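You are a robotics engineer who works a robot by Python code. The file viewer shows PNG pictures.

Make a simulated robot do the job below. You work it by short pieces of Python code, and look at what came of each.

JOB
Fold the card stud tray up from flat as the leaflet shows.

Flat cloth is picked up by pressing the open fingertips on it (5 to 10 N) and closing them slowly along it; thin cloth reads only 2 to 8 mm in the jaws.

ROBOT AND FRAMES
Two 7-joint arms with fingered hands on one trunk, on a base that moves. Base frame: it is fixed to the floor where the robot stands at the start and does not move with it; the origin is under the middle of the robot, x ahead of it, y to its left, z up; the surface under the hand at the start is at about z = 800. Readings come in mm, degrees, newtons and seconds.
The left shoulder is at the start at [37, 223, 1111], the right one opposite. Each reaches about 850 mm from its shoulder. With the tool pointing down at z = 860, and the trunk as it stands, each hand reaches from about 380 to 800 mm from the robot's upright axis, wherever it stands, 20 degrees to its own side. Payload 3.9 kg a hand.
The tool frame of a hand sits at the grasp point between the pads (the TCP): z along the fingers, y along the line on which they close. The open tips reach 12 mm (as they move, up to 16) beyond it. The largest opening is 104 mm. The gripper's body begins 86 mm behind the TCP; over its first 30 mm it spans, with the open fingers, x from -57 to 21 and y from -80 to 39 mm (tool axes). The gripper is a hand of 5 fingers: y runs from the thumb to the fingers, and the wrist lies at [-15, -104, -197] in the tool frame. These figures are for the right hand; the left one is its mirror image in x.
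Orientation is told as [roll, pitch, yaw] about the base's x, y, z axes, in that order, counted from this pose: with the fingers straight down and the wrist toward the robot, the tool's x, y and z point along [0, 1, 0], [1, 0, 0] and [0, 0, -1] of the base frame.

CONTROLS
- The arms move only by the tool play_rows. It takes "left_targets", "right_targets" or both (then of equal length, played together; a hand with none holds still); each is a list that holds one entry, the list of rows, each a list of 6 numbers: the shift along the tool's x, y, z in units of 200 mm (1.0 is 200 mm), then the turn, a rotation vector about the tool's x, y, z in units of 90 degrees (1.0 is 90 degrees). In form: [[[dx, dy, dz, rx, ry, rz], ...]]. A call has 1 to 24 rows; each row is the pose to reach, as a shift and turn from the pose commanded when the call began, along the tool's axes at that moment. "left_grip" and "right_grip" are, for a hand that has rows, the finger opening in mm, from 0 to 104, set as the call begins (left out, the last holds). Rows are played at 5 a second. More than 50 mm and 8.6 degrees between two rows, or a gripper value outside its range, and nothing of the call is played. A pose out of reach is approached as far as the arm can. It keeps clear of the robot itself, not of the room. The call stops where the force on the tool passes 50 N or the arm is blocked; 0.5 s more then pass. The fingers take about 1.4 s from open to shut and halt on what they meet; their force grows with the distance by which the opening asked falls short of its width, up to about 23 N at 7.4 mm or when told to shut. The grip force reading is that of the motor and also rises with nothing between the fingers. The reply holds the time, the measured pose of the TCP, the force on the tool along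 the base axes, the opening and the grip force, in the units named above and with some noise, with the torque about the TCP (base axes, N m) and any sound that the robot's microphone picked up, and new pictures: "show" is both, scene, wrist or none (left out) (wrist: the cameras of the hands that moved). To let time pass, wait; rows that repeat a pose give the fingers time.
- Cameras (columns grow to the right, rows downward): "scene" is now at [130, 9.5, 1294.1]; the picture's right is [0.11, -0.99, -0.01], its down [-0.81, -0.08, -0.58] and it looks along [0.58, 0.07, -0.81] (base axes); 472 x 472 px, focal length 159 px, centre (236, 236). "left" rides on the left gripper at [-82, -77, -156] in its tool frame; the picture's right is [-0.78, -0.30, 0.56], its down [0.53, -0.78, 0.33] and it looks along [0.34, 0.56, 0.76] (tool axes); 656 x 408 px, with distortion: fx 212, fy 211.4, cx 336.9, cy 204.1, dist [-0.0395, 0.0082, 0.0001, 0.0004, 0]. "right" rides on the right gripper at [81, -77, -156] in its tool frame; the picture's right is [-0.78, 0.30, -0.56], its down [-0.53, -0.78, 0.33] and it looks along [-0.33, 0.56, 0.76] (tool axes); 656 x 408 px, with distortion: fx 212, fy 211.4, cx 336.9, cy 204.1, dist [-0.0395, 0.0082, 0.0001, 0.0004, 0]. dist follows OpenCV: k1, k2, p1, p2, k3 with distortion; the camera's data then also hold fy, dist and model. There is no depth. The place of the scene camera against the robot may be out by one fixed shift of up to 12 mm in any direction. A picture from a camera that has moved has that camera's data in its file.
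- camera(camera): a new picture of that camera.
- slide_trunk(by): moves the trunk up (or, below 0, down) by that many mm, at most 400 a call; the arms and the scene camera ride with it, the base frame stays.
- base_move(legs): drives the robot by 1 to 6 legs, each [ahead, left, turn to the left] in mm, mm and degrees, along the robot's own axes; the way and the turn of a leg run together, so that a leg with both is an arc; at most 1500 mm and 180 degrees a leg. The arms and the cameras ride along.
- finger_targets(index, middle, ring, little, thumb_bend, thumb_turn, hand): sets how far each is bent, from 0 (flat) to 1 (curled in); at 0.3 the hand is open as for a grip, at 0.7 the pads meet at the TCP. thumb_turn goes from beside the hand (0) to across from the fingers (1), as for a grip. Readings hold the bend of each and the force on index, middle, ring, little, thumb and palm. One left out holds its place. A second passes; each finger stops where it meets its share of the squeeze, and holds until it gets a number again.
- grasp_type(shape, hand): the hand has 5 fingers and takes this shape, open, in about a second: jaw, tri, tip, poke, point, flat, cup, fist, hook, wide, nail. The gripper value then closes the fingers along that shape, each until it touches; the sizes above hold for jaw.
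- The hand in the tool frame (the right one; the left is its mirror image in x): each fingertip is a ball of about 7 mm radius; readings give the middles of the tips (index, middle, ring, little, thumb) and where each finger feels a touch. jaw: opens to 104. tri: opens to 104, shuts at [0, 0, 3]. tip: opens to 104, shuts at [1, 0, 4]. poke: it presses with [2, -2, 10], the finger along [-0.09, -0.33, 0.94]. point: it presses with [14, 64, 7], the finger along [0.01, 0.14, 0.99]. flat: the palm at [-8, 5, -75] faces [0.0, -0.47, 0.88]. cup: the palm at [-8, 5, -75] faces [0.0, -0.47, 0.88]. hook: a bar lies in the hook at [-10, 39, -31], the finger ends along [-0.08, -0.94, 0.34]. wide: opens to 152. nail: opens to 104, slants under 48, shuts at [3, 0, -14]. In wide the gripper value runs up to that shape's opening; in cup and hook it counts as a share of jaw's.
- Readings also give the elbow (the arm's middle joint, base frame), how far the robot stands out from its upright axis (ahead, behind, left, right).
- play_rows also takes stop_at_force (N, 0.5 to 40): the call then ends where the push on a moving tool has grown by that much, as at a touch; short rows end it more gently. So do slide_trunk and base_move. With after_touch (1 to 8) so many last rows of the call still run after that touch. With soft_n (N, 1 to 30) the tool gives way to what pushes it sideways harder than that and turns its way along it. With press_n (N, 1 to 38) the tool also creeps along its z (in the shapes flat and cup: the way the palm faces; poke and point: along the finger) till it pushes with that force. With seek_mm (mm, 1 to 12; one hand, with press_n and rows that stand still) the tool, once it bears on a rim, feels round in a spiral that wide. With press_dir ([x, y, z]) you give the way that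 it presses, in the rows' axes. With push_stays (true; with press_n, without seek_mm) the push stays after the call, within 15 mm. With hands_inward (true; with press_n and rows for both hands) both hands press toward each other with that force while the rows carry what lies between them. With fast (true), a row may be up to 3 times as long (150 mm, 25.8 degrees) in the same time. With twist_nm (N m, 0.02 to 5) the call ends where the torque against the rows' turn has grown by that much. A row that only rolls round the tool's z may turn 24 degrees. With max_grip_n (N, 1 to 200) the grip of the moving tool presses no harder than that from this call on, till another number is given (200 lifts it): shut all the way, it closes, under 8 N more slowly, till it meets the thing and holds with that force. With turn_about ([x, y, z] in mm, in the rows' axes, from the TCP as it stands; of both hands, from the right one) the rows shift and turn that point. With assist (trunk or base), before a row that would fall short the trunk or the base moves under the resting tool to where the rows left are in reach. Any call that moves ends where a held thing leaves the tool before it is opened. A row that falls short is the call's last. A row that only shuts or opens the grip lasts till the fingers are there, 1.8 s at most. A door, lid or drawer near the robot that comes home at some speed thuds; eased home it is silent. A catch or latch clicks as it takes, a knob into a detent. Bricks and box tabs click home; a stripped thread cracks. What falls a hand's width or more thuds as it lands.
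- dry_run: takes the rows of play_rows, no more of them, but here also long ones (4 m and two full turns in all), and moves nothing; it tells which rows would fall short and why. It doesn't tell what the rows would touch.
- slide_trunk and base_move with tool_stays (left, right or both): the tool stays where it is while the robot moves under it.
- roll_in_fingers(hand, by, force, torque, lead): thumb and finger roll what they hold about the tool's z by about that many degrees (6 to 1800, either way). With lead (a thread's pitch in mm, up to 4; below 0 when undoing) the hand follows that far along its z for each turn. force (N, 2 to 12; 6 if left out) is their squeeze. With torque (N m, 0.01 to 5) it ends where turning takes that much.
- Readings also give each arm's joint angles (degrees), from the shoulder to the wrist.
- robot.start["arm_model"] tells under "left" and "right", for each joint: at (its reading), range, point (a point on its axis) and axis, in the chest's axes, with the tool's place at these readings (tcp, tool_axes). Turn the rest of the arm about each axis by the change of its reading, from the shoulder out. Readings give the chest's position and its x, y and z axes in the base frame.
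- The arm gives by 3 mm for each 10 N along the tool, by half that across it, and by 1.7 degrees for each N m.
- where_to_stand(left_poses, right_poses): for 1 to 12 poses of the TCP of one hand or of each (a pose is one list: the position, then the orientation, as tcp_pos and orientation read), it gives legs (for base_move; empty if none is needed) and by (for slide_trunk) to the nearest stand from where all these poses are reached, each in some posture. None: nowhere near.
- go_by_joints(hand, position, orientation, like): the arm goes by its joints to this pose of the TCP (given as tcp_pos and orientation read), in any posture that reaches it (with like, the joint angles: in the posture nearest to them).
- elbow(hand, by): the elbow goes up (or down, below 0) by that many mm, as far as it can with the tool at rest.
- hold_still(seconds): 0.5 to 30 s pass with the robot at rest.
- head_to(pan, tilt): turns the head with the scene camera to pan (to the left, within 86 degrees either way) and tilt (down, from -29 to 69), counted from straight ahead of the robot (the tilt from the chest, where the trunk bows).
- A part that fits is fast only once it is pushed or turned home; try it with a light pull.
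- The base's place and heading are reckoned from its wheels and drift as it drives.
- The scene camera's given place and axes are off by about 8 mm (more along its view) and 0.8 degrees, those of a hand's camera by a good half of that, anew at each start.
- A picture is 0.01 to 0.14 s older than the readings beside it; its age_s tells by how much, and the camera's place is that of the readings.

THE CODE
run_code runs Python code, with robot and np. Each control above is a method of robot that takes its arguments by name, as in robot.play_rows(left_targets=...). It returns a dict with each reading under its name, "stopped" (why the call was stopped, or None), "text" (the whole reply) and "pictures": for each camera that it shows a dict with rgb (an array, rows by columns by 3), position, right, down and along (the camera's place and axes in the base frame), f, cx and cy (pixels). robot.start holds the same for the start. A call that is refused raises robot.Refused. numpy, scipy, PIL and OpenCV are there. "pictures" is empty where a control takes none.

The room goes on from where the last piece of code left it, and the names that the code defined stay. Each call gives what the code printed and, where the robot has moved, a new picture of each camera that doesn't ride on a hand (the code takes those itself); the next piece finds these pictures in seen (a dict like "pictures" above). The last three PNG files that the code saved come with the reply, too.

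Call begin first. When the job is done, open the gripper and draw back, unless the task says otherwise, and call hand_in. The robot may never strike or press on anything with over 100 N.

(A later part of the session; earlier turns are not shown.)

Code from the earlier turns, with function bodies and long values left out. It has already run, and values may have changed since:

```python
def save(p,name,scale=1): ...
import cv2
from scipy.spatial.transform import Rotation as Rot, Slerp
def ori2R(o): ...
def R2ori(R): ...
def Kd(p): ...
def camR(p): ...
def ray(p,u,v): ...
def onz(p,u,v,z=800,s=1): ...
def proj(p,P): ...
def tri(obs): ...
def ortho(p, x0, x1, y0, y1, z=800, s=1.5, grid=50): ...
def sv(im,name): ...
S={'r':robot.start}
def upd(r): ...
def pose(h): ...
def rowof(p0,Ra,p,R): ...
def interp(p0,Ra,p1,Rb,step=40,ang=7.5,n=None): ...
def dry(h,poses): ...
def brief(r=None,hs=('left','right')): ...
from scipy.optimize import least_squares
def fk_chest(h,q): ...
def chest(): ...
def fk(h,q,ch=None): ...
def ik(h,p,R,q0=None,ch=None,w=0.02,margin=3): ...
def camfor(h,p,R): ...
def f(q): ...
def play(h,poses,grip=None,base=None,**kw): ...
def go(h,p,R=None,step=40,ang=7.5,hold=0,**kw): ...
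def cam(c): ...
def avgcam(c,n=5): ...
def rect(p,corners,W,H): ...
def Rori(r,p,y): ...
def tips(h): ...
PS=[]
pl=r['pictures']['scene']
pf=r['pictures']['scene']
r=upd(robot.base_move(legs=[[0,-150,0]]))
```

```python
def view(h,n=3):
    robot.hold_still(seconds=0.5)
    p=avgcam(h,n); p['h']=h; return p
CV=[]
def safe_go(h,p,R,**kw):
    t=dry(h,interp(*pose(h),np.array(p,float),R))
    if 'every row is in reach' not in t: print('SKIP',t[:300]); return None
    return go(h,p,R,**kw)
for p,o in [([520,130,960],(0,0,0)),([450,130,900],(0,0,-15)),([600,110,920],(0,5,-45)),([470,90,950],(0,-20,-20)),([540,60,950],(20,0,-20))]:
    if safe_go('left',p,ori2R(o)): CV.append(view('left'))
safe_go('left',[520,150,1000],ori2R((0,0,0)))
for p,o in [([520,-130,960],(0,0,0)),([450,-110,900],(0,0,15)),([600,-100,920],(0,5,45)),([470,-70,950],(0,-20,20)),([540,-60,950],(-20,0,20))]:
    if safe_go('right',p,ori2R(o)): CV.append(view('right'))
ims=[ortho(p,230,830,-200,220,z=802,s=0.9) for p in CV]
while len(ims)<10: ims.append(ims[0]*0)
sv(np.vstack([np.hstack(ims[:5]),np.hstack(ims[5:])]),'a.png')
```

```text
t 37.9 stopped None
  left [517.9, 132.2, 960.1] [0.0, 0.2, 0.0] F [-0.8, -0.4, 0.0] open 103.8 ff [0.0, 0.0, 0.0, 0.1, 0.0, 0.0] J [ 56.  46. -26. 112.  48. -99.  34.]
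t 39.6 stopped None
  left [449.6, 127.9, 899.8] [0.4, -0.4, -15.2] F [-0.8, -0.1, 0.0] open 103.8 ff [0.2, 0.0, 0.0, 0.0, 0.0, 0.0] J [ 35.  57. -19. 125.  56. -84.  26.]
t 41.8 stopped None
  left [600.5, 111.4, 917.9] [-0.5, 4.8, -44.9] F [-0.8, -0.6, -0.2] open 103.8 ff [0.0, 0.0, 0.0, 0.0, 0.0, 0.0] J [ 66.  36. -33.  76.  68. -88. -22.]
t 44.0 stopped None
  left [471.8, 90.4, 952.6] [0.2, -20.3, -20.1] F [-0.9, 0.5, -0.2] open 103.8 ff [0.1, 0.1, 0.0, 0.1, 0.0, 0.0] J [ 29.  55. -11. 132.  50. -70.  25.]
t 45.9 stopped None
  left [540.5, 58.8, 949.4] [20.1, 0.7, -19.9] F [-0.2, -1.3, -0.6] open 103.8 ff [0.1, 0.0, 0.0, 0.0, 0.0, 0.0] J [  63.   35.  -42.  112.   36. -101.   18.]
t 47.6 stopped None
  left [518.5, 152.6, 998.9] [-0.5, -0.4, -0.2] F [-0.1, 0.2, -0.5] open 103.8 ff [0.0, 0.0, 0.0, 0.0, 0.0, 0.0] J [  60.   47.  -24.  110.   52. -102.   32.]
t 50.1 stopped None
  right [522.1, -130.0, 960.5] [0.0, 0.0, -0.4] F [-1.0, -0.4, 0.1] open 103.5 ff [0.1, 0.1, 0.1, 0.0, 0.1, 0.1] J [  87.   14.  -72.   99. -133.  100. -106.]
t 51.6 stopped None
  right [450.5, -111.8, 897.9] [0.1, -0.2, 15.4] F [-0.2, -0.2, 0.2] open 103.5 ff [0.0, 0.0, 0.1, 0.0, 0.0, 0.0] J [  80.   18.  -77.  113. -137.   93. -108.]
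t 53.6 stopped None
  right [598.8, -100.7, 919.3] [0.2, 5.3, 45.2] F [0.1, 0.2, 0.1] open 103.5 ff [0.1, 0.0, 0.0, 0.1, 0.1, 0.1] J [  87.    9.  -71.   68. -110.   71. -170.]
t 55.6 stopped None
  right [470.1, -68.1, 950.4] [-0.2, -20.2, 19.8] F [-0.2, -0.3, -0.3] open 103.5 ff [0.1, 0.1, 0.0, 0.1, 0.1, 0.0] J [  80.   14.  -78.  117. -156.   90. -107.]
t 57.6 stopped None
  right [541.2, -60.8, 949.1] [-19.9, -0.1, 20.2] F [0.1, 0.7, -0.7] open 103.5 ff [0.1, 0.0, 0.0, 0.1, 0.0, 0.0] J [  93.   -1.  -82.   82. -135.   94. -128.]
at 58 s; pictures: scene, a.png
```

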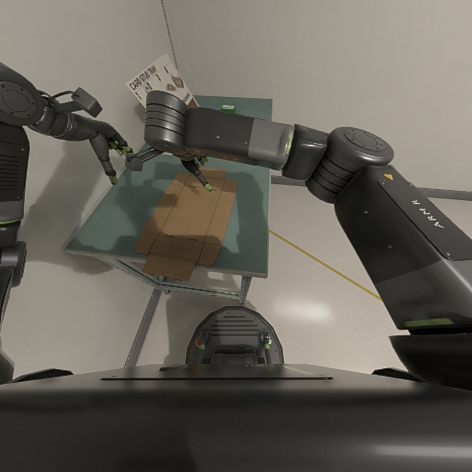

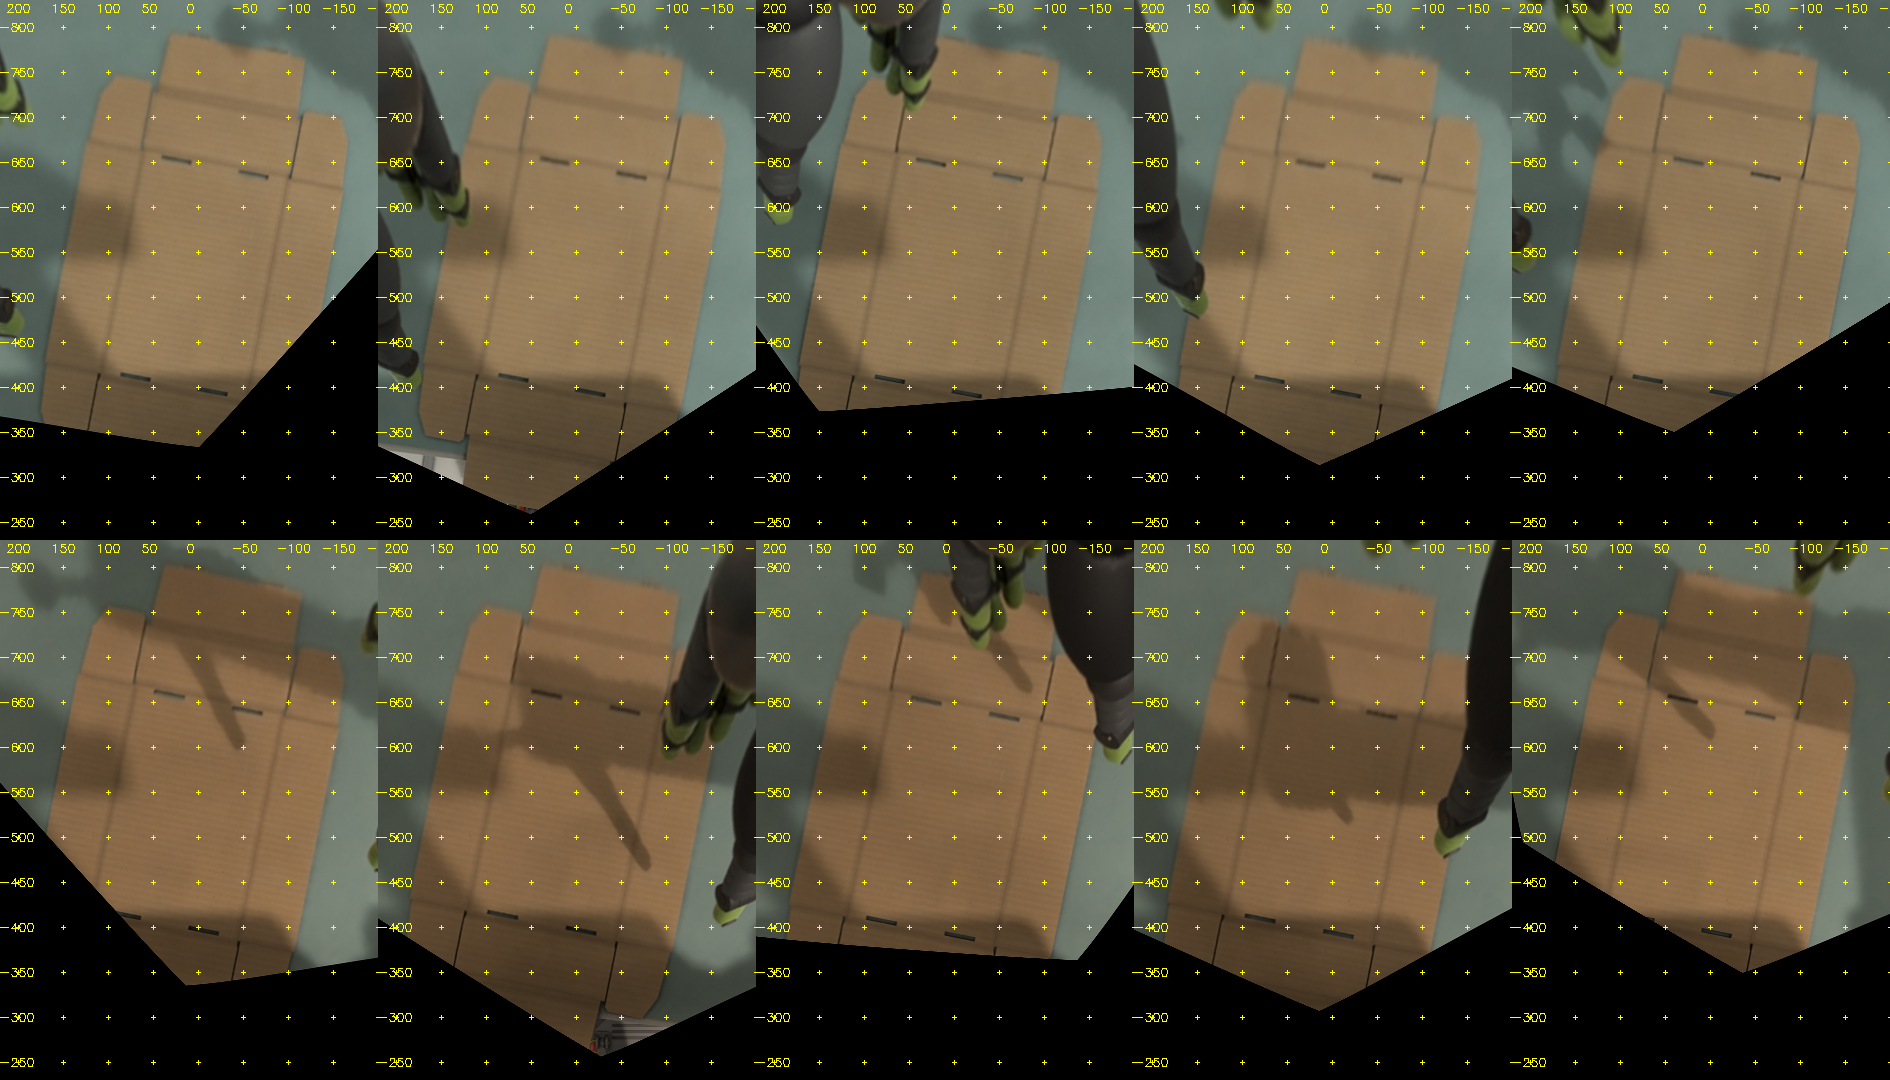

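```python
safe_go('right',[520,-200,1000],ori2R((0,0,0)))
SC=[]
for pan,tilt in [(0,50),(25,50),(15,62),(15,40)]:
    r=upd(robot.head_to(pan=pan,tilt=tilt)); p=avgcam('scene',4); p['h']='scene'; SC.append(p)
r=upd(robot.head_to(pan=12,tilt=50))
slots0=np.array([[654,27],[638,-58],[411,75],[395,-10]],float)
def patch(p,c,z=802,hw=32,hh=16,s=3):
    xs=np.arange(c[0]+hh,c[0]-hh,-1/s); ys=np.arange(c[1]+hw,c[1]-hw,-1/s)
    X,Y=np.meshgrid(xs,ys,indexing='ij')
    uv=proj(p,np.stack([X.ravel(),Y.ravel(),np.full(X.size,z)],1)).astype(np.float32)
    H,W=p['rgb'].shape[:2]
    ok=((uv[:,0]>0)&(uv[:,0]<W-1)&(uv[:,1]>0)&(uv[:,1]<H-1)).reshape(X.shape)
    im=cv2.remap(np.asarray(p['rgb'],np.float32),uv[:,0].reshape(X.shape),uv[:,1].reshape(X.shape),cv2.INTER_LINEAR)
    return im,X,Y,ok
OBS=[];vis=[]
for i,p in enumerate(CV+SC):
    row=[]
    for j,c in enumerate(slots0):
        c=c+([-14,6] if (p['h']=='scene' and j<2) else [-8,6] if p['h']=='scene' else [0,0])
        im,X,Y,ok=patch(p,c)
        R_=im[...,0]; bg=cv2.morphologyEx(R_,cv2.MORPH_CLOSE,np.ones((33,1)))
        w=np.clip((bg-R_)/(bg+1),0,1)*ok; w=np.where(w>0.5*w.max(),w,0)
        n,lab,st,_=cv2.connectedComponentsWithStats((w>0).astype(np.uint8))
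        v=np.clip(im*1.3,0,255).astype(np.uint8).copy()
        if n>1:
            k=1+np.argmax(st[1:,4]); w=w*(lab==k)
            cx,cy=(w*X).sum()/w.sum(),(w*Y).sum()/w.sum()
            L=st[k,2]/3
            if 27<L<40 and ok[cv2.dilate((lab==k).astype(np.uint8),np.ones((9,9)))>0].all():
                OBS.append((i,j,proj(p,[cx,cy,802])[0])); cv2.drawMarker(v,(int((Y[0,0]-cy)*3),int((X[0,0]-cx)*3)),(255,0,0),0,9,1)
        row.append(v)
    vis.append(np.vstack(row))
sv(np.vstack([np.hstack(vis[:7]),np.hstack(vis[7:])]),'a.png'); print(len(OBS))
```

```text
t 59.4 stopped None
  right [518.8, -200.7, 1000.0] [0.1, 0.1, -0.2] F [-0.2, 0.1, -0.3] open 103.5 ff [0.0, 0.1, 0.0, 0.0, 0.0, 0.1] J [  92.   25.  -70.  105. -125.   98. -109.]
39
at 65 s; pictures: scene, a.png
```

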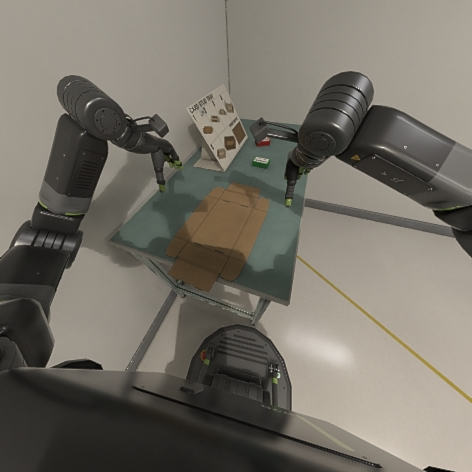

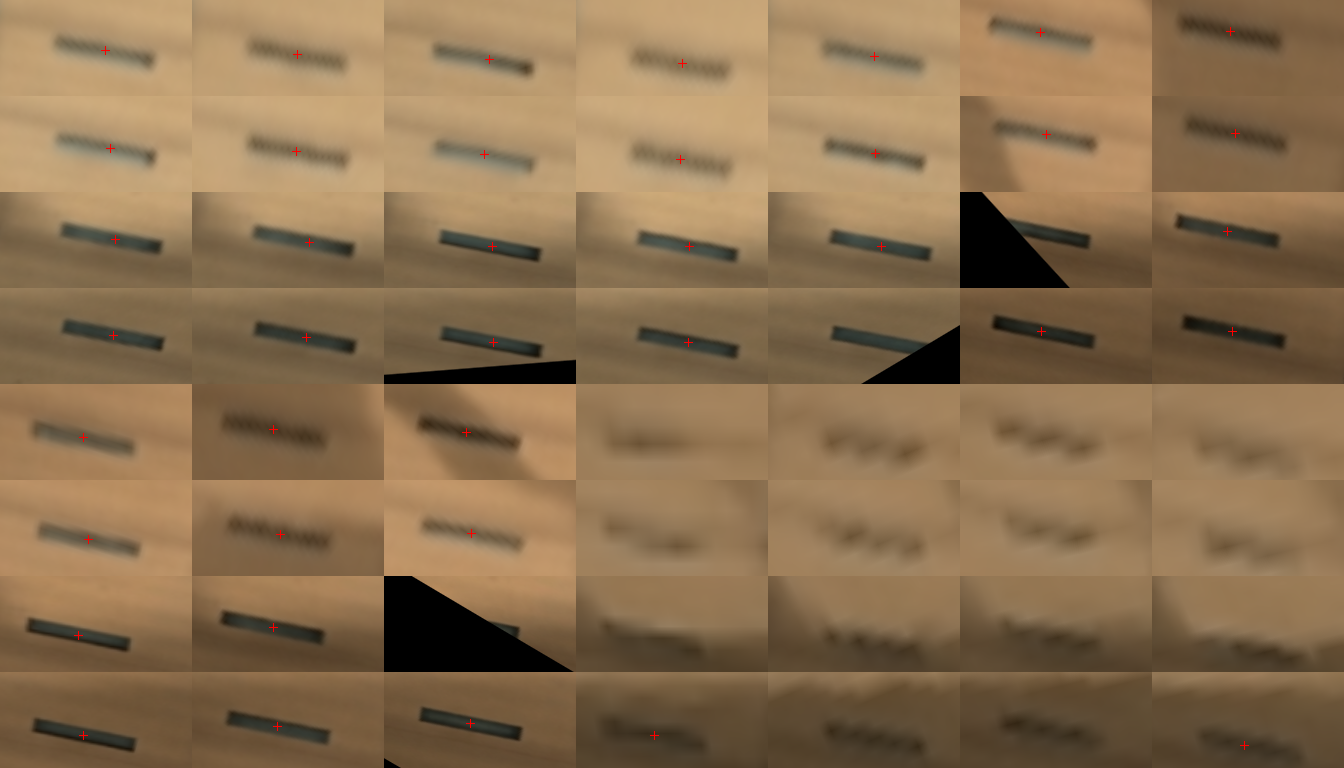

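```python
def corr(p,x):
    Rm=camR(p); q=dict(p); q['position']=np.array(p['position'])+Rm@x[:3]
    R2=Rm@Rot.from_rotvec(np.radians(x[3:6])).as_matrix(); q['right'],q['down'],q['along']=R2.T; return q
O2=[o for o in OBS if o[0]<10]
def res(x):
    cs={'left':x[:6],'right':x[6:12]}; L=x[12:20].reshape(4,2); z=x[20]
    out=[]
    for i,j,uv in O2:
        p=CV[i]; q=corr(p,cs[p['h']]); d=np.linalg.norm(q['position']-[*L[j],z])
        out+=list((proj(q,[*L[j],z])[0]-uv)*d/212/0.8)
    out+=list(x[:3]/4)+list(x[3:6]/0.5)+list(x[6:9]/4)+list(x[9:12]/0.5)+[(z-801.5)/1]
    return np.array(out)
s=least_squares(res,np.r_[np.zeros(12),slots0.ravel(),802])
np.set_printoptions(precision=2)
print(s.x, np.sqrt(np.mean(s.fun[:-13]**2))*0.8)
CAL={'left':s.x[:6],'right':s.x[6:12],'scene':np.zeros(6)}
SL=s.x[12:20].reshape(4,2)
print(np.linalg.norm(SL[0]-SL[1]),np.linalg.norm(SL[2]-SL[3]),np.linalg.norm(SL[0]-SL[2]),np.linalg.norm(SL[1]-SL[3]))
np.set_printoptions(precision=1)
c0=SL.mean(0); d=(SL[0]+SL[1]-SL[2]-SL[3]); th=np.degrees(np.arctan2(d[1],d[0])); print(c0,th)
def ortho_t(p,c,th,u0=-290,u1=290,v0=-170,v1=170,z=801.5,s=2,grid=20):
    us=np.arange(u1,u0,-1/s); vs=np.arange(v1,v0,-1/s); U,Vv=np.meshgrid(us,vs,indexing='ij')
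    ct,st=np.cos(np.radians(th)),np.sin(np.radians(th))
    X=c[0]+ct*U-st*Vv; Y=c[1]+st*U+ct*Vv
    uv=proj(p,np.stack([X.ravel(),Y.ravel(),np.full(X.size,z)],1)).astype(np.float32)
    im=np.clip(cv2.remap(np.asarray(p['rgb'],np.float32),uv[:,0].reshape(X.shape),uv[:,1].reshape(X.shape),cv2.INTER_CUBIC)*1.2,0,255).astype(np.uint8)
    if grid:
        for u in np.arange(np.ceil(u0/grid)*grid,u1,grid):
            r=int(round((u1-u)*s)); cv2.putText(im,str(int(u)),(2,r+4),0,0.35,(255,255,0),1)
            for v in np.arange(np.ceil(v0/grid)*grid,v1,grid):
                cv2.drawMarker(im,(int(round((v1-v)*s)),r),(255,255,0),0,3,1)
        for v in np.arange(np.ceil(v0/grid)*grid,v1,grid):
            cv2.putText(im,str(int(v)),(int(round((v1-v)*s))-10,10),0,0.33,(255,255,0),1)
    return im
CVc=[corr(p,CAL[p['h']]) for p in CV]
sv(np.hstack([ortho_t(CVc[i],c0,th) for i in [1,6]]),'a.png')
sv(np.hstack([ortho_t(CVc[i],c0,th) for i in [0,2,7]]),'b.png')
```

```text
[ -3.14   0.59   2.52   0.16   0.13   0.29   0.24   3.09   5.07  -0.2    0.29  -0.46 653.68  25.14 636.94 -60.04 412.33  72.36 396.08 -12.57 801.62] 0.850511185595512
86.80539959025417 86.46292481972996 245.9298328503186 245.48689542054507
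[524.8   6.2] -11.109448795178288
at 65 s; pictures: a.png
```

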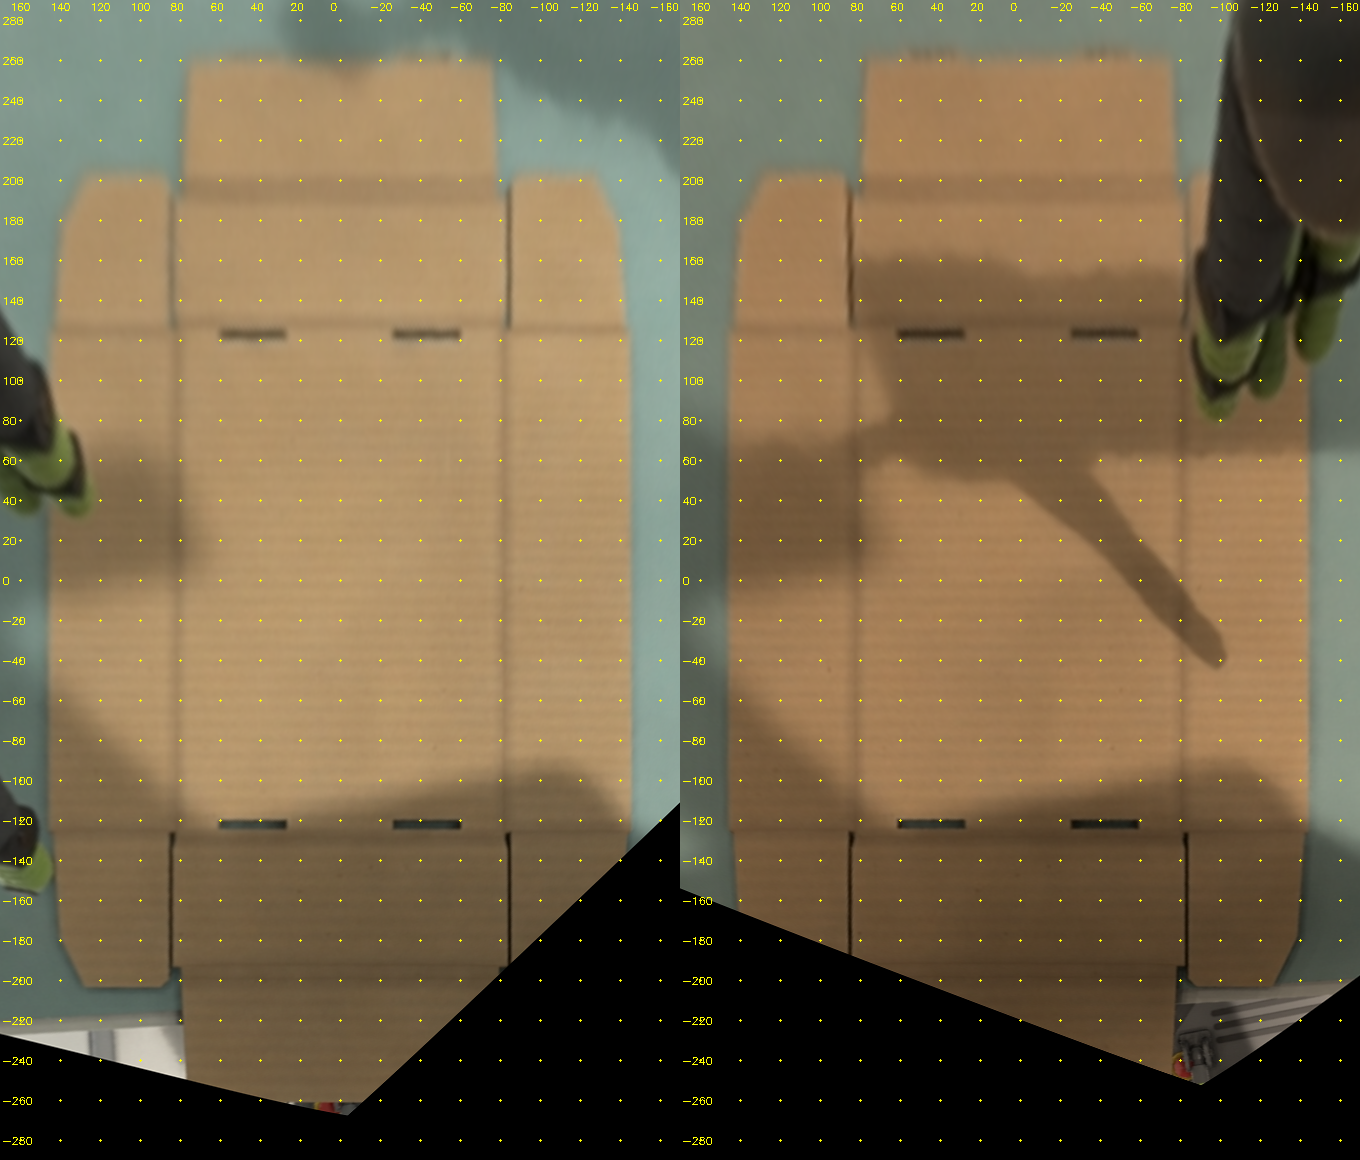

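```python
def shape(h,s): return upd(robot.grasp_type(shape=s,hand=h))
def grip(h,g,**kw): return upd(robot.play_rows(**{h+'_targets':[[[0]*6]],h+'_grip':g},**kw))
def fing(h,**kw): return upd(robot.finger_targets(hand=h,**kw))
def ft(h,tag=''): print(tag,S['r'][h+'_bend'],S['r'][h+'_opening'],S['r'][h+'_fingertips'])
ims=[]
def snap(h): ims.append(np.asarray(cam(h)['rgb']).astype(np.uint8)[100:,200:])
for sh,gs in [('nail',[70,48,30,10]),('wide',[152,120]),('hook',[104,60]),('flat',[]),('point',[]),('poke',[])]:
    shape('right',sh); ft('right',sh); snap('right')
    for g in gs:
        grip('right',g); ft('right',f'  {g}')
        if sh=='nail' and g in(48,10): snap('right')
shape('right','jaw')
for b in [0,0.1,0.2,0.3,0.4,0.5,0.6,0.7,0.85,1.0]:
    fing('right',index=b,middle=b,ring=b,little=b,thumb_bend=min(b,0.3),thumb_turn=1 if b<0.6 else 0); ft('right',f'f{b}')
fing('right',index=0,middle=0,ring=0,little=0)
for tt in [0,0.5,1]:
    for b in [0,0.3,0.5,0.7,1.0]:
        fing('right',thumb_bend=b,thumb_turn=tt); print(tt,b,S['r']['right_fingertips'][4])
shape('right','jaw')
sv(np.vstack([np.hstack(ims[:4]),np.hstack(ims[4:8])]),'a.png')
```

```text
nail [0.31, 0.9, 0.92, 0.93, 0.3, 0.97] 101.5 [[-0.1, 56.3, 2.7], [-8.7, -3.4, -43.8], [-25.5, -6.8, -51.0], [-36.7, -9.2, -56.4], [-0.7, -59.2, 2.1]]
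  70 [0.43, 0.93, 0.95, 0.96, 0.44, 1.0] 70.6 [[0.0, 41.8, 3.2], [-8.7, -3.5, -47.4], [-24.8, -8.1, -54.5], [-35.7, -9.3, -60.9], [-0.8, -43.2, 2.0]]
  48 [0.6, 0.93, 0.95, 0.96, 0.38, 1.0] 47.2 [[0.8, 31.0, -13.5], [-8.7, -3.5, -47.4], [-25.1, -7.1, -55.3], [-36.0, -7.5, -62.4], [1.3, -33.1, -13.9]]
  30 [0.71, 0.93, 0.95, 0.96, 0.5, 1.0] 29.8 [[1.6, 21.8, -14.1], [-8.7, -3.5, -47.4], [-25.1, -7.1, -55.3], [-36.0, -7.5, -62.4], [1.9, -22.6, -15.1]]
  10 [0.74, 0.93, 0.95, 0.96, 0.5, 1.0] 10.5 [[2.8, 12.5, -15.0], [-8.7, -3.5, -47.4], [-25.2, -8.5, -54.2], [-35.9, -8.4, -60.7], [3.4, -13.3, -14.9]]
wide [0.17, 0.19, 0.17, 0.1, 0.0, 1.0] 147.4 [[4.4, 79.2, -12.0], [-10.6, 78.0, -11.0], [-28.9, 78.6, -13.7], [-47.4, 70.3, -30.1], [-1.3, -81.4, -12.9]]
  152 [0.14, 0.16, 0.13, 0.0, 0.0, 1.0] 151.6 [[5.7, 82.0, -13.5], [-10.7, 83.5, -12.7], [-28.3, 83.8, -17.2], [-46.0, 76.7, -36.5], [0.0, -83.3, -15.3]]
  120 [0.27, 0.26, 0.24, 0.2, 0.11, 0.97] 118.5 [[5.5, 66.0, -2.0], [-11.1, 67.0, -0.2], [-26.9, 68.0, -3.9], [-42.1, 65.1, -23.3], [0.8, -65.4, -2.1]]
hook [0.57, 0.48, 0.56, 0.65, 0.35, 0.16] 40.0 [[7.4, 34.7, -14.6], [-10.7, 40.5, -8.1], [-28.8, 32.5, -14.9], [-46.7, 22.8, -29.0], [48.0, 49.3, -41.9]]
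  104 [0.59, 0.52, 0.57, 0.68, 0.75, 0.13] 40.0 [[8.2, 33.0, -16.6], [-9.7, 37.5, -10.3], [-29.1, 31.4, -14.6], [-45.7, 21.4, -30.4], [48.0, 49.3, -41.9]]
  60 [0.78, 0.76, 0.77, 0.8, 0.73, 0.13] 22.7 [[8.6, 13.3, -30.2], [-9.8, 15.3, -24.8], [-27.5, 9.8, -30.0], [-44.6, 6.3, -43.1], [48.0, 49.3, -41.9]]
flat [0.05, 0.02, 0.05, 0.13, 0.34, 0.12] 95.9 [[12.4, 91.0, -20.5], [-10.2, 105.1, -17.0], [-31.4, 91.5, -18.3], [-54.1, 68.2, -29.5], [41.8, 55.6, -45.2]]
point [0.26, 0.98, 0.97, 0.96, 0.99, 0.59] 0.0 [[13.7, 65.3, -1.1], [-8.7, -7.1, -54.1], [-25.0, -8.8, -58.0], [-38.4, -10.9, -61.9], [18.7, 32.8, -28.0]]
poke [0.7, 0.89, 0.93, 0.92, 1.0, 0.9] 0.0 [[2.2, 1.2, 3.1], [-9.7, -3.4, -40.4], [-24.9, -6.8, -52.9], [-39.5, -7.6, -55.5], [13.1, -1.1, -36.6]]
f0 [0.11, 0.06, 0.01, 0.17, 0.03, 0.97] 147.6 [[11.2, 84.3, -11.2], [-10.6, 99.7, -12.9], [-32.1, 97.3, -23.1], [-49.3, 66.2, -25.4], [2.2, -78.4, -6.6]]
f0.1 [0.1, 0.1, 0.1, 0.09, 0.12, 0.96] 145.9 [[9.7, 84.9, -12.7], [-11.2, 91.6, -8.2], [-30.9, 86.5, -12.8], [-50.4, 70.7, -30.2], [1.0, -74.5, -5.3]]
f0.2 [0.2, 0.2, 0.2, 0.21, 0.2, 0.97] 125.3 [[7.7, 72.1, -3.4], [-10.2, 76.3, 0.4], [-28.7, 74.9, -5.3], [-46.0, 64.6, -23.7], [-0.6, -68.1, -1.3]]
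f0.3 [0.3, 0.3, 0.3, 0.31, 0.34, 0.97] 103.0 [[6.2, 57.9, 2.5], [-10.9, 58.5, 3.2], [-28.0, 59.7, -0.1], [-43.1, 57.1, -19.0], [0.7, -59.4, 0.5]]
f0.4 [0.33, 0.4, 0.4, 0.4, 0.34, 0.97] 101.3 [[6.8, 55.3, 2.6], [-10.9, 47.2, 3.6], [-27.1, 47.0, -0.5], [-42.8, 47.7, -13.7], [0.7, -59.4, 0.5]]
f0.5 [0.5, 0.5, 0.5, 0.42, 0.34, 0.97] 77.9 [[6.2, 32.8, 3.6], [-11.2, 33.4, 4.1], [-27.3, 33.9, 0.2], [-44.7, 45.8, -14.1], [0.7, -59.4, 0.5]]
f0.6 [0.6, 0.6, 0.6, 0.6, 0.3, 0.64] 77.5 [[5.8, 19.9, 4.5], [-11.2, 19.4, 3.6], [-26.4, 21.6, 0.0], [-42.7, 22.9, -12.0], [51.3, -60.7, -8.8]]
f0.7 [0.7, 0.7, 0.7, 0.7, 0.28, 0.26] 100.4 [[5.6, 6.5, 4.2], [-11.4, 7.3, 4.2], [-26.7, 7.3, 0.2], [-43.7, 10.3, -13.2], [95.9, -44.4, -46.4]]
f0.85 [0.77, 0.8, 0.81, 0.81, 0.34, 0.02] 112.8 [[5.1, -7.4, -7.1], [-10.1, -11.9, -16.0], [-24.5, -13.8, -19.9], [-37.9, -13.7, -26.9], [107.8, -28.3, -80.4]]
f1.0 [0.85, 0.92, 0.91, 0.88, 0.34, 0.02] 103.1 [[3.8, -18.8, -26.4], [-9.9, -19.0, -42.1], [-21.9, -22.5, -44.4], [-30.3, -19.6, -41.0], [107.8, -28.3, -80.4]]
0 0 [106.7, -45.8, -90.0]
0 0.3 [107.2, -28.0, -80.3]
0 0.5 [101.3, -4.8, -73.4]
0 0.7 [93.3, 15.4, -68.3]
0 1.0 [57.8, 42.3, -54.0]
0.5 0 [77.9, -63.1, -31.4]
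0.5 0.3 [72.0, -54.6, -21.0]
0.5 0.5 [69.8, -46.7, -17.7]
0.5 0.7 [63.8, -21.4, -10.8]
0.5 1.0 [38.6, 32.1, -31.2]
1 0 [72.7, -65.9, -28.1]
1 0.3 [4.2, -60.3, 1.9]
1 0.5 [-3.0, -49.6, 3.2]
1 0.7 [-2.3, -18.8, 5.2]
1 1.0 [3.6, 15.5, -4.0]
at 117 s; pictures: scene, a.png
```

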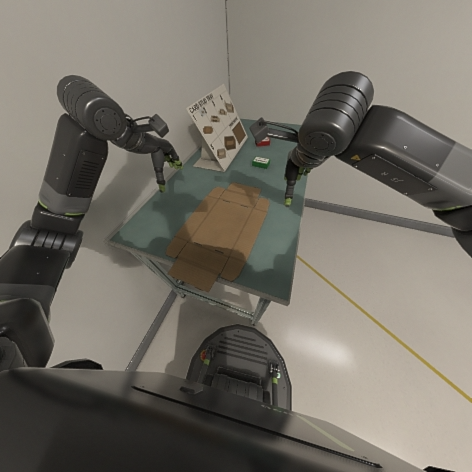

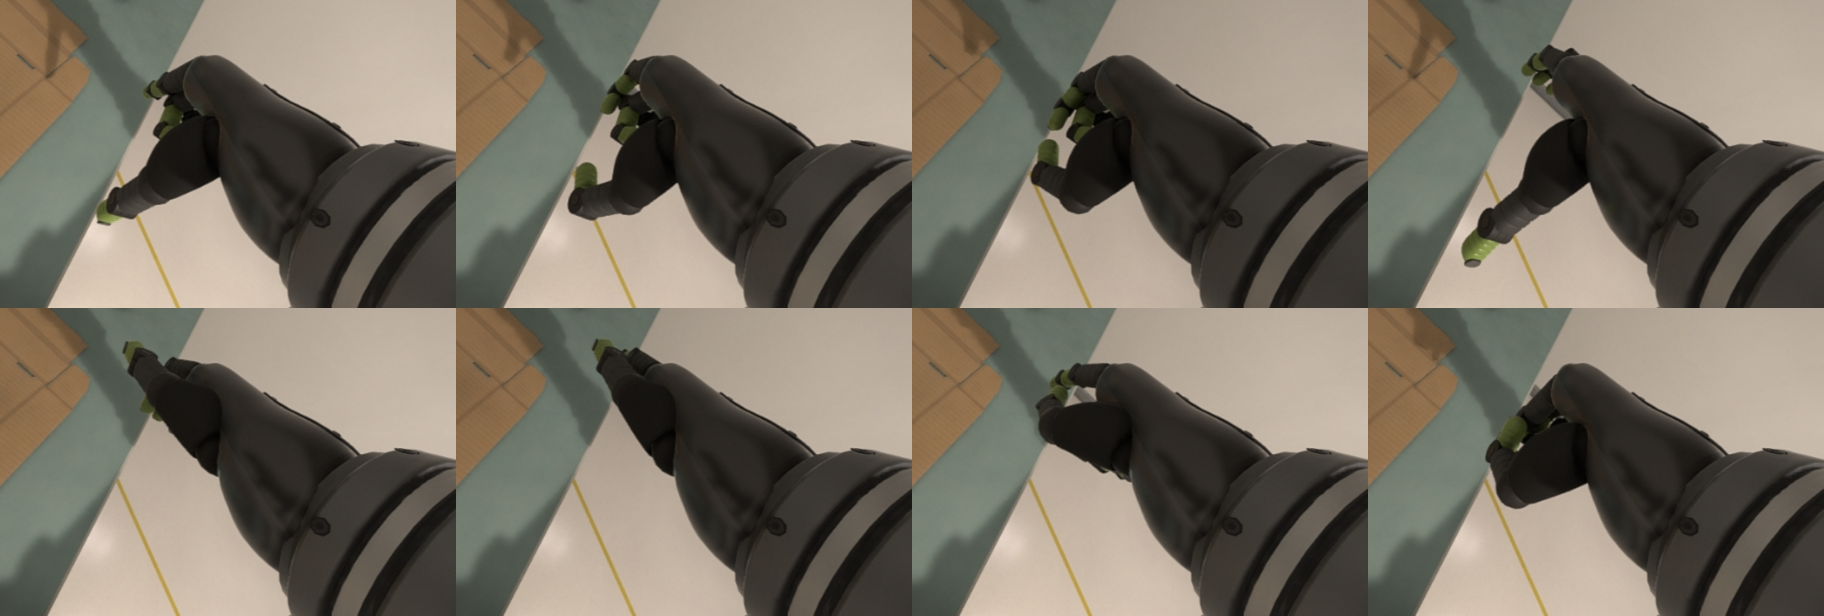

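```python
def bestik(h,p,R,flip):
    best=None
    sg=1 if h=='right' else 1
    for q0 in ([70,30,-50,100,50,-90,40],[80,50,-70,100,80,-70,0],[50,20,-30,100,30,-100,60]):
        q0=np.array(q0,float)
        if not flip: q0[4]-=180; q0[5]*=-1; q0[6]-=180
        q,e=ik(h,np.array(p,float),R,q0,w=0.01)
        if best is None or e<best[1]-0.05: best=(q,e)
        if e<0.3: break
    return best
for h,sg in [('right',1),('left',-1)]:
    print(h)
    for p in [[450,-60,830],[620,-60,830]]:
        for yaw in [-30,0,30,60,90,120]:
            q,e=bestik(h,p,ori2R((0,0,sg*yaw)),True); print(p,sg*yaw,np.round(q),round(e,1),fk(h,q)[2][3])
```

```text
right
[450, -60, 830] -30 [  77.   -5.  -87.   89.   39. -112.  115.] 0.0 [ 345.8 -323.5 1013.5]
[450, -60, 830] 0 [  61.    2.  -71.  100.   19. -104.   75.] 0.0 [ 310.7 -361.   933. ]
[450, -60, 830] 30 [ 61.  10. -69. 104.  30. -85.  48.] 0.0 [ 309.9 -408.4  935.6]
[450, -60, 830] 60 [ 62.  14. -65.  99.  51. -72.  13.] 0.0 [ 310.6 -431.5  943.5]
[450, -60, 830] 90 [ 61.  10. -58.  88.  70. -76. -28.] 0.0 [ 311.7 -410.6  939. ]
[450, -60, 830] 120 [ 63.   1. -52.  71.  79. -92. -63.] 0.0 [ 320.3 -361.2  948.5]
[620, -60, 830] -30 [ 77. -17. -68.  41.  21. -89.  83.] 0.0 [ 330.1 -255.3 1021.3]
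[620, -60, 830] 0 [ 72.  -6. -66.  59.  25. -78.  58.] 0.0 [ 338.  -318.4  993.9]
[620, -60, 830] 30 [ 71.  -0. -63.  61.  41. -65.  24.] 0.0 [ 339.3 -351.5  987.6]
[620, -60, 830] 60 [ 72.  -2. -54.  49.  61. -64. -22.] 0.0 [ 340.7 -339.8  993.5]
[620, -60, 830] 90 [ 85. -16. -49.   7.  81. -72. -76.] 4.5 [ 344.2 -264.4 1068.3]
[620, -60, 830] 120 [  86.  -16.  -59.    7.   92.  -81. -101.] 37.4 [ 343.8 -262.1 1071.7]
left
[450, -60, 830] 30 [  72.   26.  -81.  115.   35. -112.  107.] 0.0 [316.4 199.9 993.9]
[450, -60, 830] 0 [ 53.  30. -60. 122.  25. -99.  66.] 0.0 [259.7 227.1 925.1]
[450, -60, 830] -30 [ 54.  39. -58. 120.  41. -78.  37.] 0.0 [242.1 268.3 943.6]
[450, -60, 830] -60 [ 54.  40. -53. 112.  65. -70.  -2.] 0.0 [239.6 275.4 948.8]
[450, -60, 830] -90 [ 53.  33. -45.  99.  81. -83. -41.] 0.0 [255.  240.6 931.1]
[450, -60, 830] -120 [  57.   24.  -45.   86.   88. -100.  -70.] 0.0 [285.2 198.1 936.5]
[620, -60, 830] 30 [ 68.  12. -61.  75.  21. -96.  77.] 0.0 [328.4 127.1 971.4]
[620, -60, 830] 0 [ 65.  20. -59.  82.  31. -79.  50.] 0.0 [313.7 172.4 965.5]
[620, -60, 830] -30 [ 65.  24. -55.  79.  50. -67.  13.] 0.0 [307.1 193.6 968.6]
[620, -60, 830] -60 [ 66.  20. -47.  65.  69. -71. -31.] 0.0 [315.5 172.1 968.8]
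[620, -60, 830] -90 [ 72.   9. -40.  40.  75. -87. -72.] 0.0 [ 342.2  117.6 1000.5]
[620, -60, 830] -120 [  87.   -1.  -68.    7.  101.  -94. -112.] 15.4 [ 361.    49.9 1070.8]
at 117 s; pictures: none, as the robot has not moved
```

```python
safe_go('right',[560,-380,1060],ori2R((0,0,0)))
q,e=bestik('right',[560,-380,1040],ori2R((0,-10,30)),True); print(q,e)
r=upd(robot.go_by_joints(hand='right',position=[560,-380,1040],orientation=[0,-10,30],like=[float(x) for x in q])); brief(r)
print(r['text'][-400:])
```

```text
t 118.6 stopped None
  right [557.7, -377.9, 1060.1] [0.0, -0.2, 0.0] F [0.0, -0.7, 0.9] open 103.7 ff [0.1, 0.1, 0.0, 0.0, 0.0, 0.0] J [  96.   47.  -63.   99. -114.   92. -134.]
[ 70.4  46.8 -33.7 100.4  69.1 -82.2   8.2] 0.0023075039624570423
t 123.8 stopped None
  left [520.4, 151.4, 998.3] [-0.3, -0.2, 0.3] F [-0.8, -0.4, 0.2] open 103.8 ff [0.0, 0.1, 0.0, 0.0, 0.0, 0.1] J [  60.   47.  -24.  110.   51. -102.   32.]
  right [559.8, -380.4, 1039.6] [0.0, -9.8, 30.0] F [-0.3, 0.5, -0.1] open 103.7 ff [0.0, 0.0, 0.0, 0.1, 0.1, 0.0] J [ 73.  49. -38. 101.  71. -80.  10.]
59.1, 1.9]]
right_joint angles: [72.9, 48.9, -37.6, 100.8, 71.2, -80.3, 9.5]
right_elbow: [248.9, -612.1, 1041.9]
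trunk travel left (down, up): [-230.0, 161.0]
robot x, y, heading: [1.7, -149.8, -0.1]
stands out: [638.0, 402.0, 539.0, 542.0]
chest position: [-0.7, -148.6, 1115.7]
chest axes: [[0.9955, 0.0003, -0.0949], [-0.0003, 1.0, -0.0001], [0.0949, 0.0001, 0.9955]]
head pan, tilt: [12.0, 50.1]
at 124 s; pictures: scene
```

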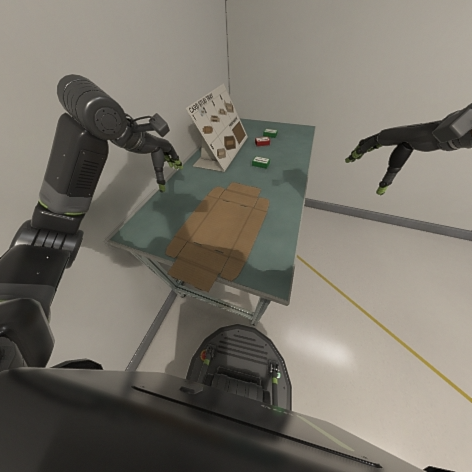

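```python
def C(h,n=2):
    p=avgcam(h,n); p=corr(p,CAL[h]); p['h']=h; return p
def look(p,target,up=(0,0,1),fov=50,N=600,gain=1.3):
    # virtual pinhole view from the same camera position, aimed at target
    o=np.array(p['position'],float); a=np.array(target,float)-o; a/=np.linalg.norm(a)
    r=np.cross(a,up); r/=np.linalg.norm(r); d=np.cross(a,r); f=N/2/np.tan(np.radians(fov/2))
    g=(np.arange(N)-(N-1)/2)/f; X,Y=np.meshgrid(g,g)
    P=o+300*(a+X[...,None]*r+Y[...,None]*d)
    uv=proj(p,P.reshape(-1,3)).astype(np.float32)
    im=cv2.remap(np.asarray(p['rgb'],np.float32),uv[:,0].reshape(N,N),uv[:,1].reshape(N,N),cv2.INTER_CUBIC)
    return dict(rgb=np.clip(im*gain,0,255).astype(np.uint8),position=o,right=r,down=d,along=a,f=f,cx=(N-1)/2,cy=(N-1)/2)
def mark(v,P,col=(255,0,0),sz=7):
    for u in proj(v,P):
        if abs(u).max()<5000: cv2.drawMarker(v['rgb'],(int(round(u[0])),int(round(u[1]))),col,0,sz,1)
safe_go('right',[560,-70,1020],ori2R((0,-35,0)) )
safe_go('right',[540,-60,1020],ori2R((0,0,40)) )
ims=[]
for sh,g in [('jaw',104),('nail',48),('point',None),('flat',None),('poke',None),('jaw',20)]:
    shape('right',sh)
    if g: grip('right',g)
    v=look(C('left'),pose('right')[0]+[0,0,20],fov=60); mark(v,tips('right')); ims.append(v['rgb'])
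sv(np.vstack([np.hstack(ims[:3]),np.hstack(ims[3:6])]),'a.png')
```

```text
t 125.9 stopped None
  right [558.9, -70.1, 1020.3] [-0.2, -35.3, 0.4] F [-0.9, 0.2, 0.1] open 103.7 ff [0.1, 0.1, 0.0, 0.1, 0.0, 0.1] J [ 75.   3. -68. 102.  -1. -99.  68.]
t 128.2 stopped None
  right [543.0, -58.5, 1021.8] [0.4, -0.1, 39.9] F [-0.3, -0.3, 0.1] open 103.7 ff [0.1, 0.0, 0.1, 0.0, 0.0, 0.1] J [ 84.   3. -52.  82.  53. -90.  24.]
at 139 s; pictures: scene, a.png
```

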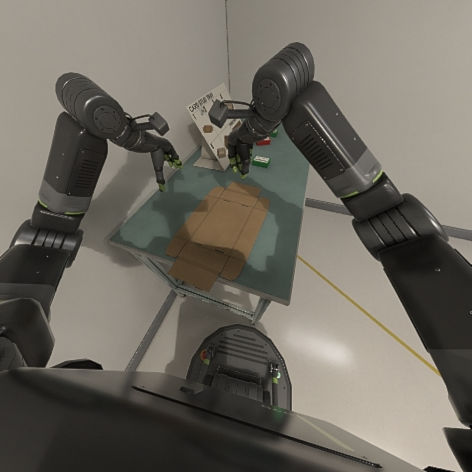

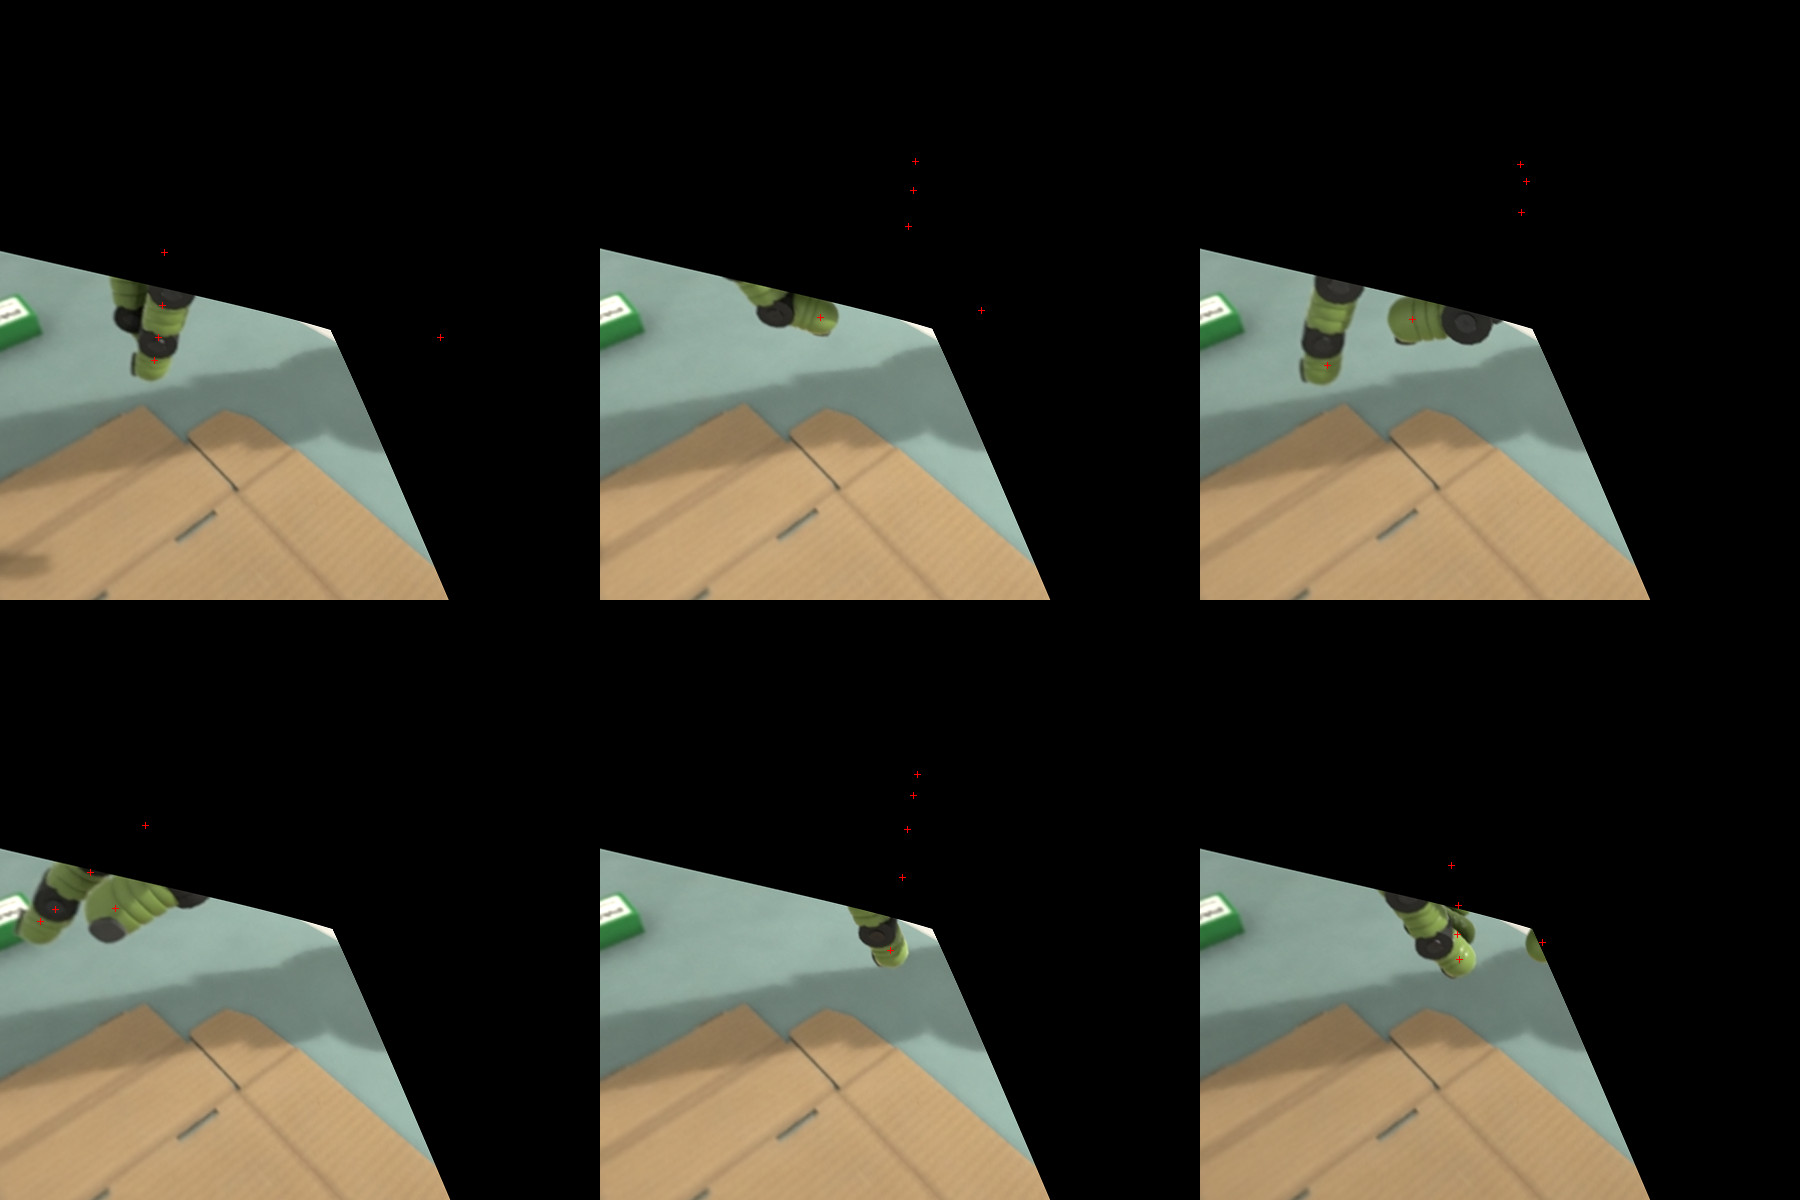

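```python
shape('right','jaw')
safe_go('left',[520,190,1000],ori2R((0,-20,-30)))
cp=C('left',1); print(cp['position'],cp['along'])
tp=np.array([600,-20,1010.]); 
xa=cp['position']-(tp+[0,-20,50]); xa/=np.linalg.norm(xa); print(xa)
za=np.array([0,0,-1.]); za-=xa*(za@xa); za/=np.linalg.norm(za); Rr=np.array([xa,np.cross(za,xa),za]).T
print(R2ori(Rr)); safe_go('right',tp,Rr)
ims=[]
def toolgrid(v,h):
    p,R=pose(h)
    for y in range(-100,121,20):
        for z in range(-140,21,20):
            mark(v,p+R@[0,y,z],(255,255,0) if (y or z) else (0,0,255),3 if (y or z) else 9)
for sh,g in [('jaw',104),('nail',48),('point',None),('flat',None),('poke',None),('jaw',20)]:
    shape('right',sh)
    if g: grip('right',g)
    p,R=pose('right')
    v=look(C('left'),p+R@[0,10,-45],up=-R[:,2],fov=50,gain=1.6); mark(v,tips('right')); toolgrid(v,'right'); ims.append(v['rgb'])
sv(np.vstack([np.hstack(ims[:3]),np.hstack(ims[3:6])]),'a.png')
```

```text
t 141.6 stopped None
  left [520.3, 189.2, 1002.1] [-0.1, -20.0, -30.1] F [-0.7, 0.3, 0.4] open 103.8 ff [0.0, 0.1, 0.0, 0.0, 0.0, 0.0] J [ 38.  57.  -2. 108.  77. -72.  -8.]
[ 374.8  184.9 1121.3] [ 0.8 -0.1 -0.5]
[-0.7  0.7  0.2]
[10.9  0.  45. ]
t 142.6 stopped None
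  right [599.0, -20.9, 1010.8] [10.9, 0.3, 44.9] F [0.1, 0.3, -0.5] open 101.8 ff [0.0, 0.0, 0.0, 0.0, 0.0, 0.0] J [ 88.  -5. -52.  53.  66. -78.   8.]
at 154 s; pictures: scene, a.png
```

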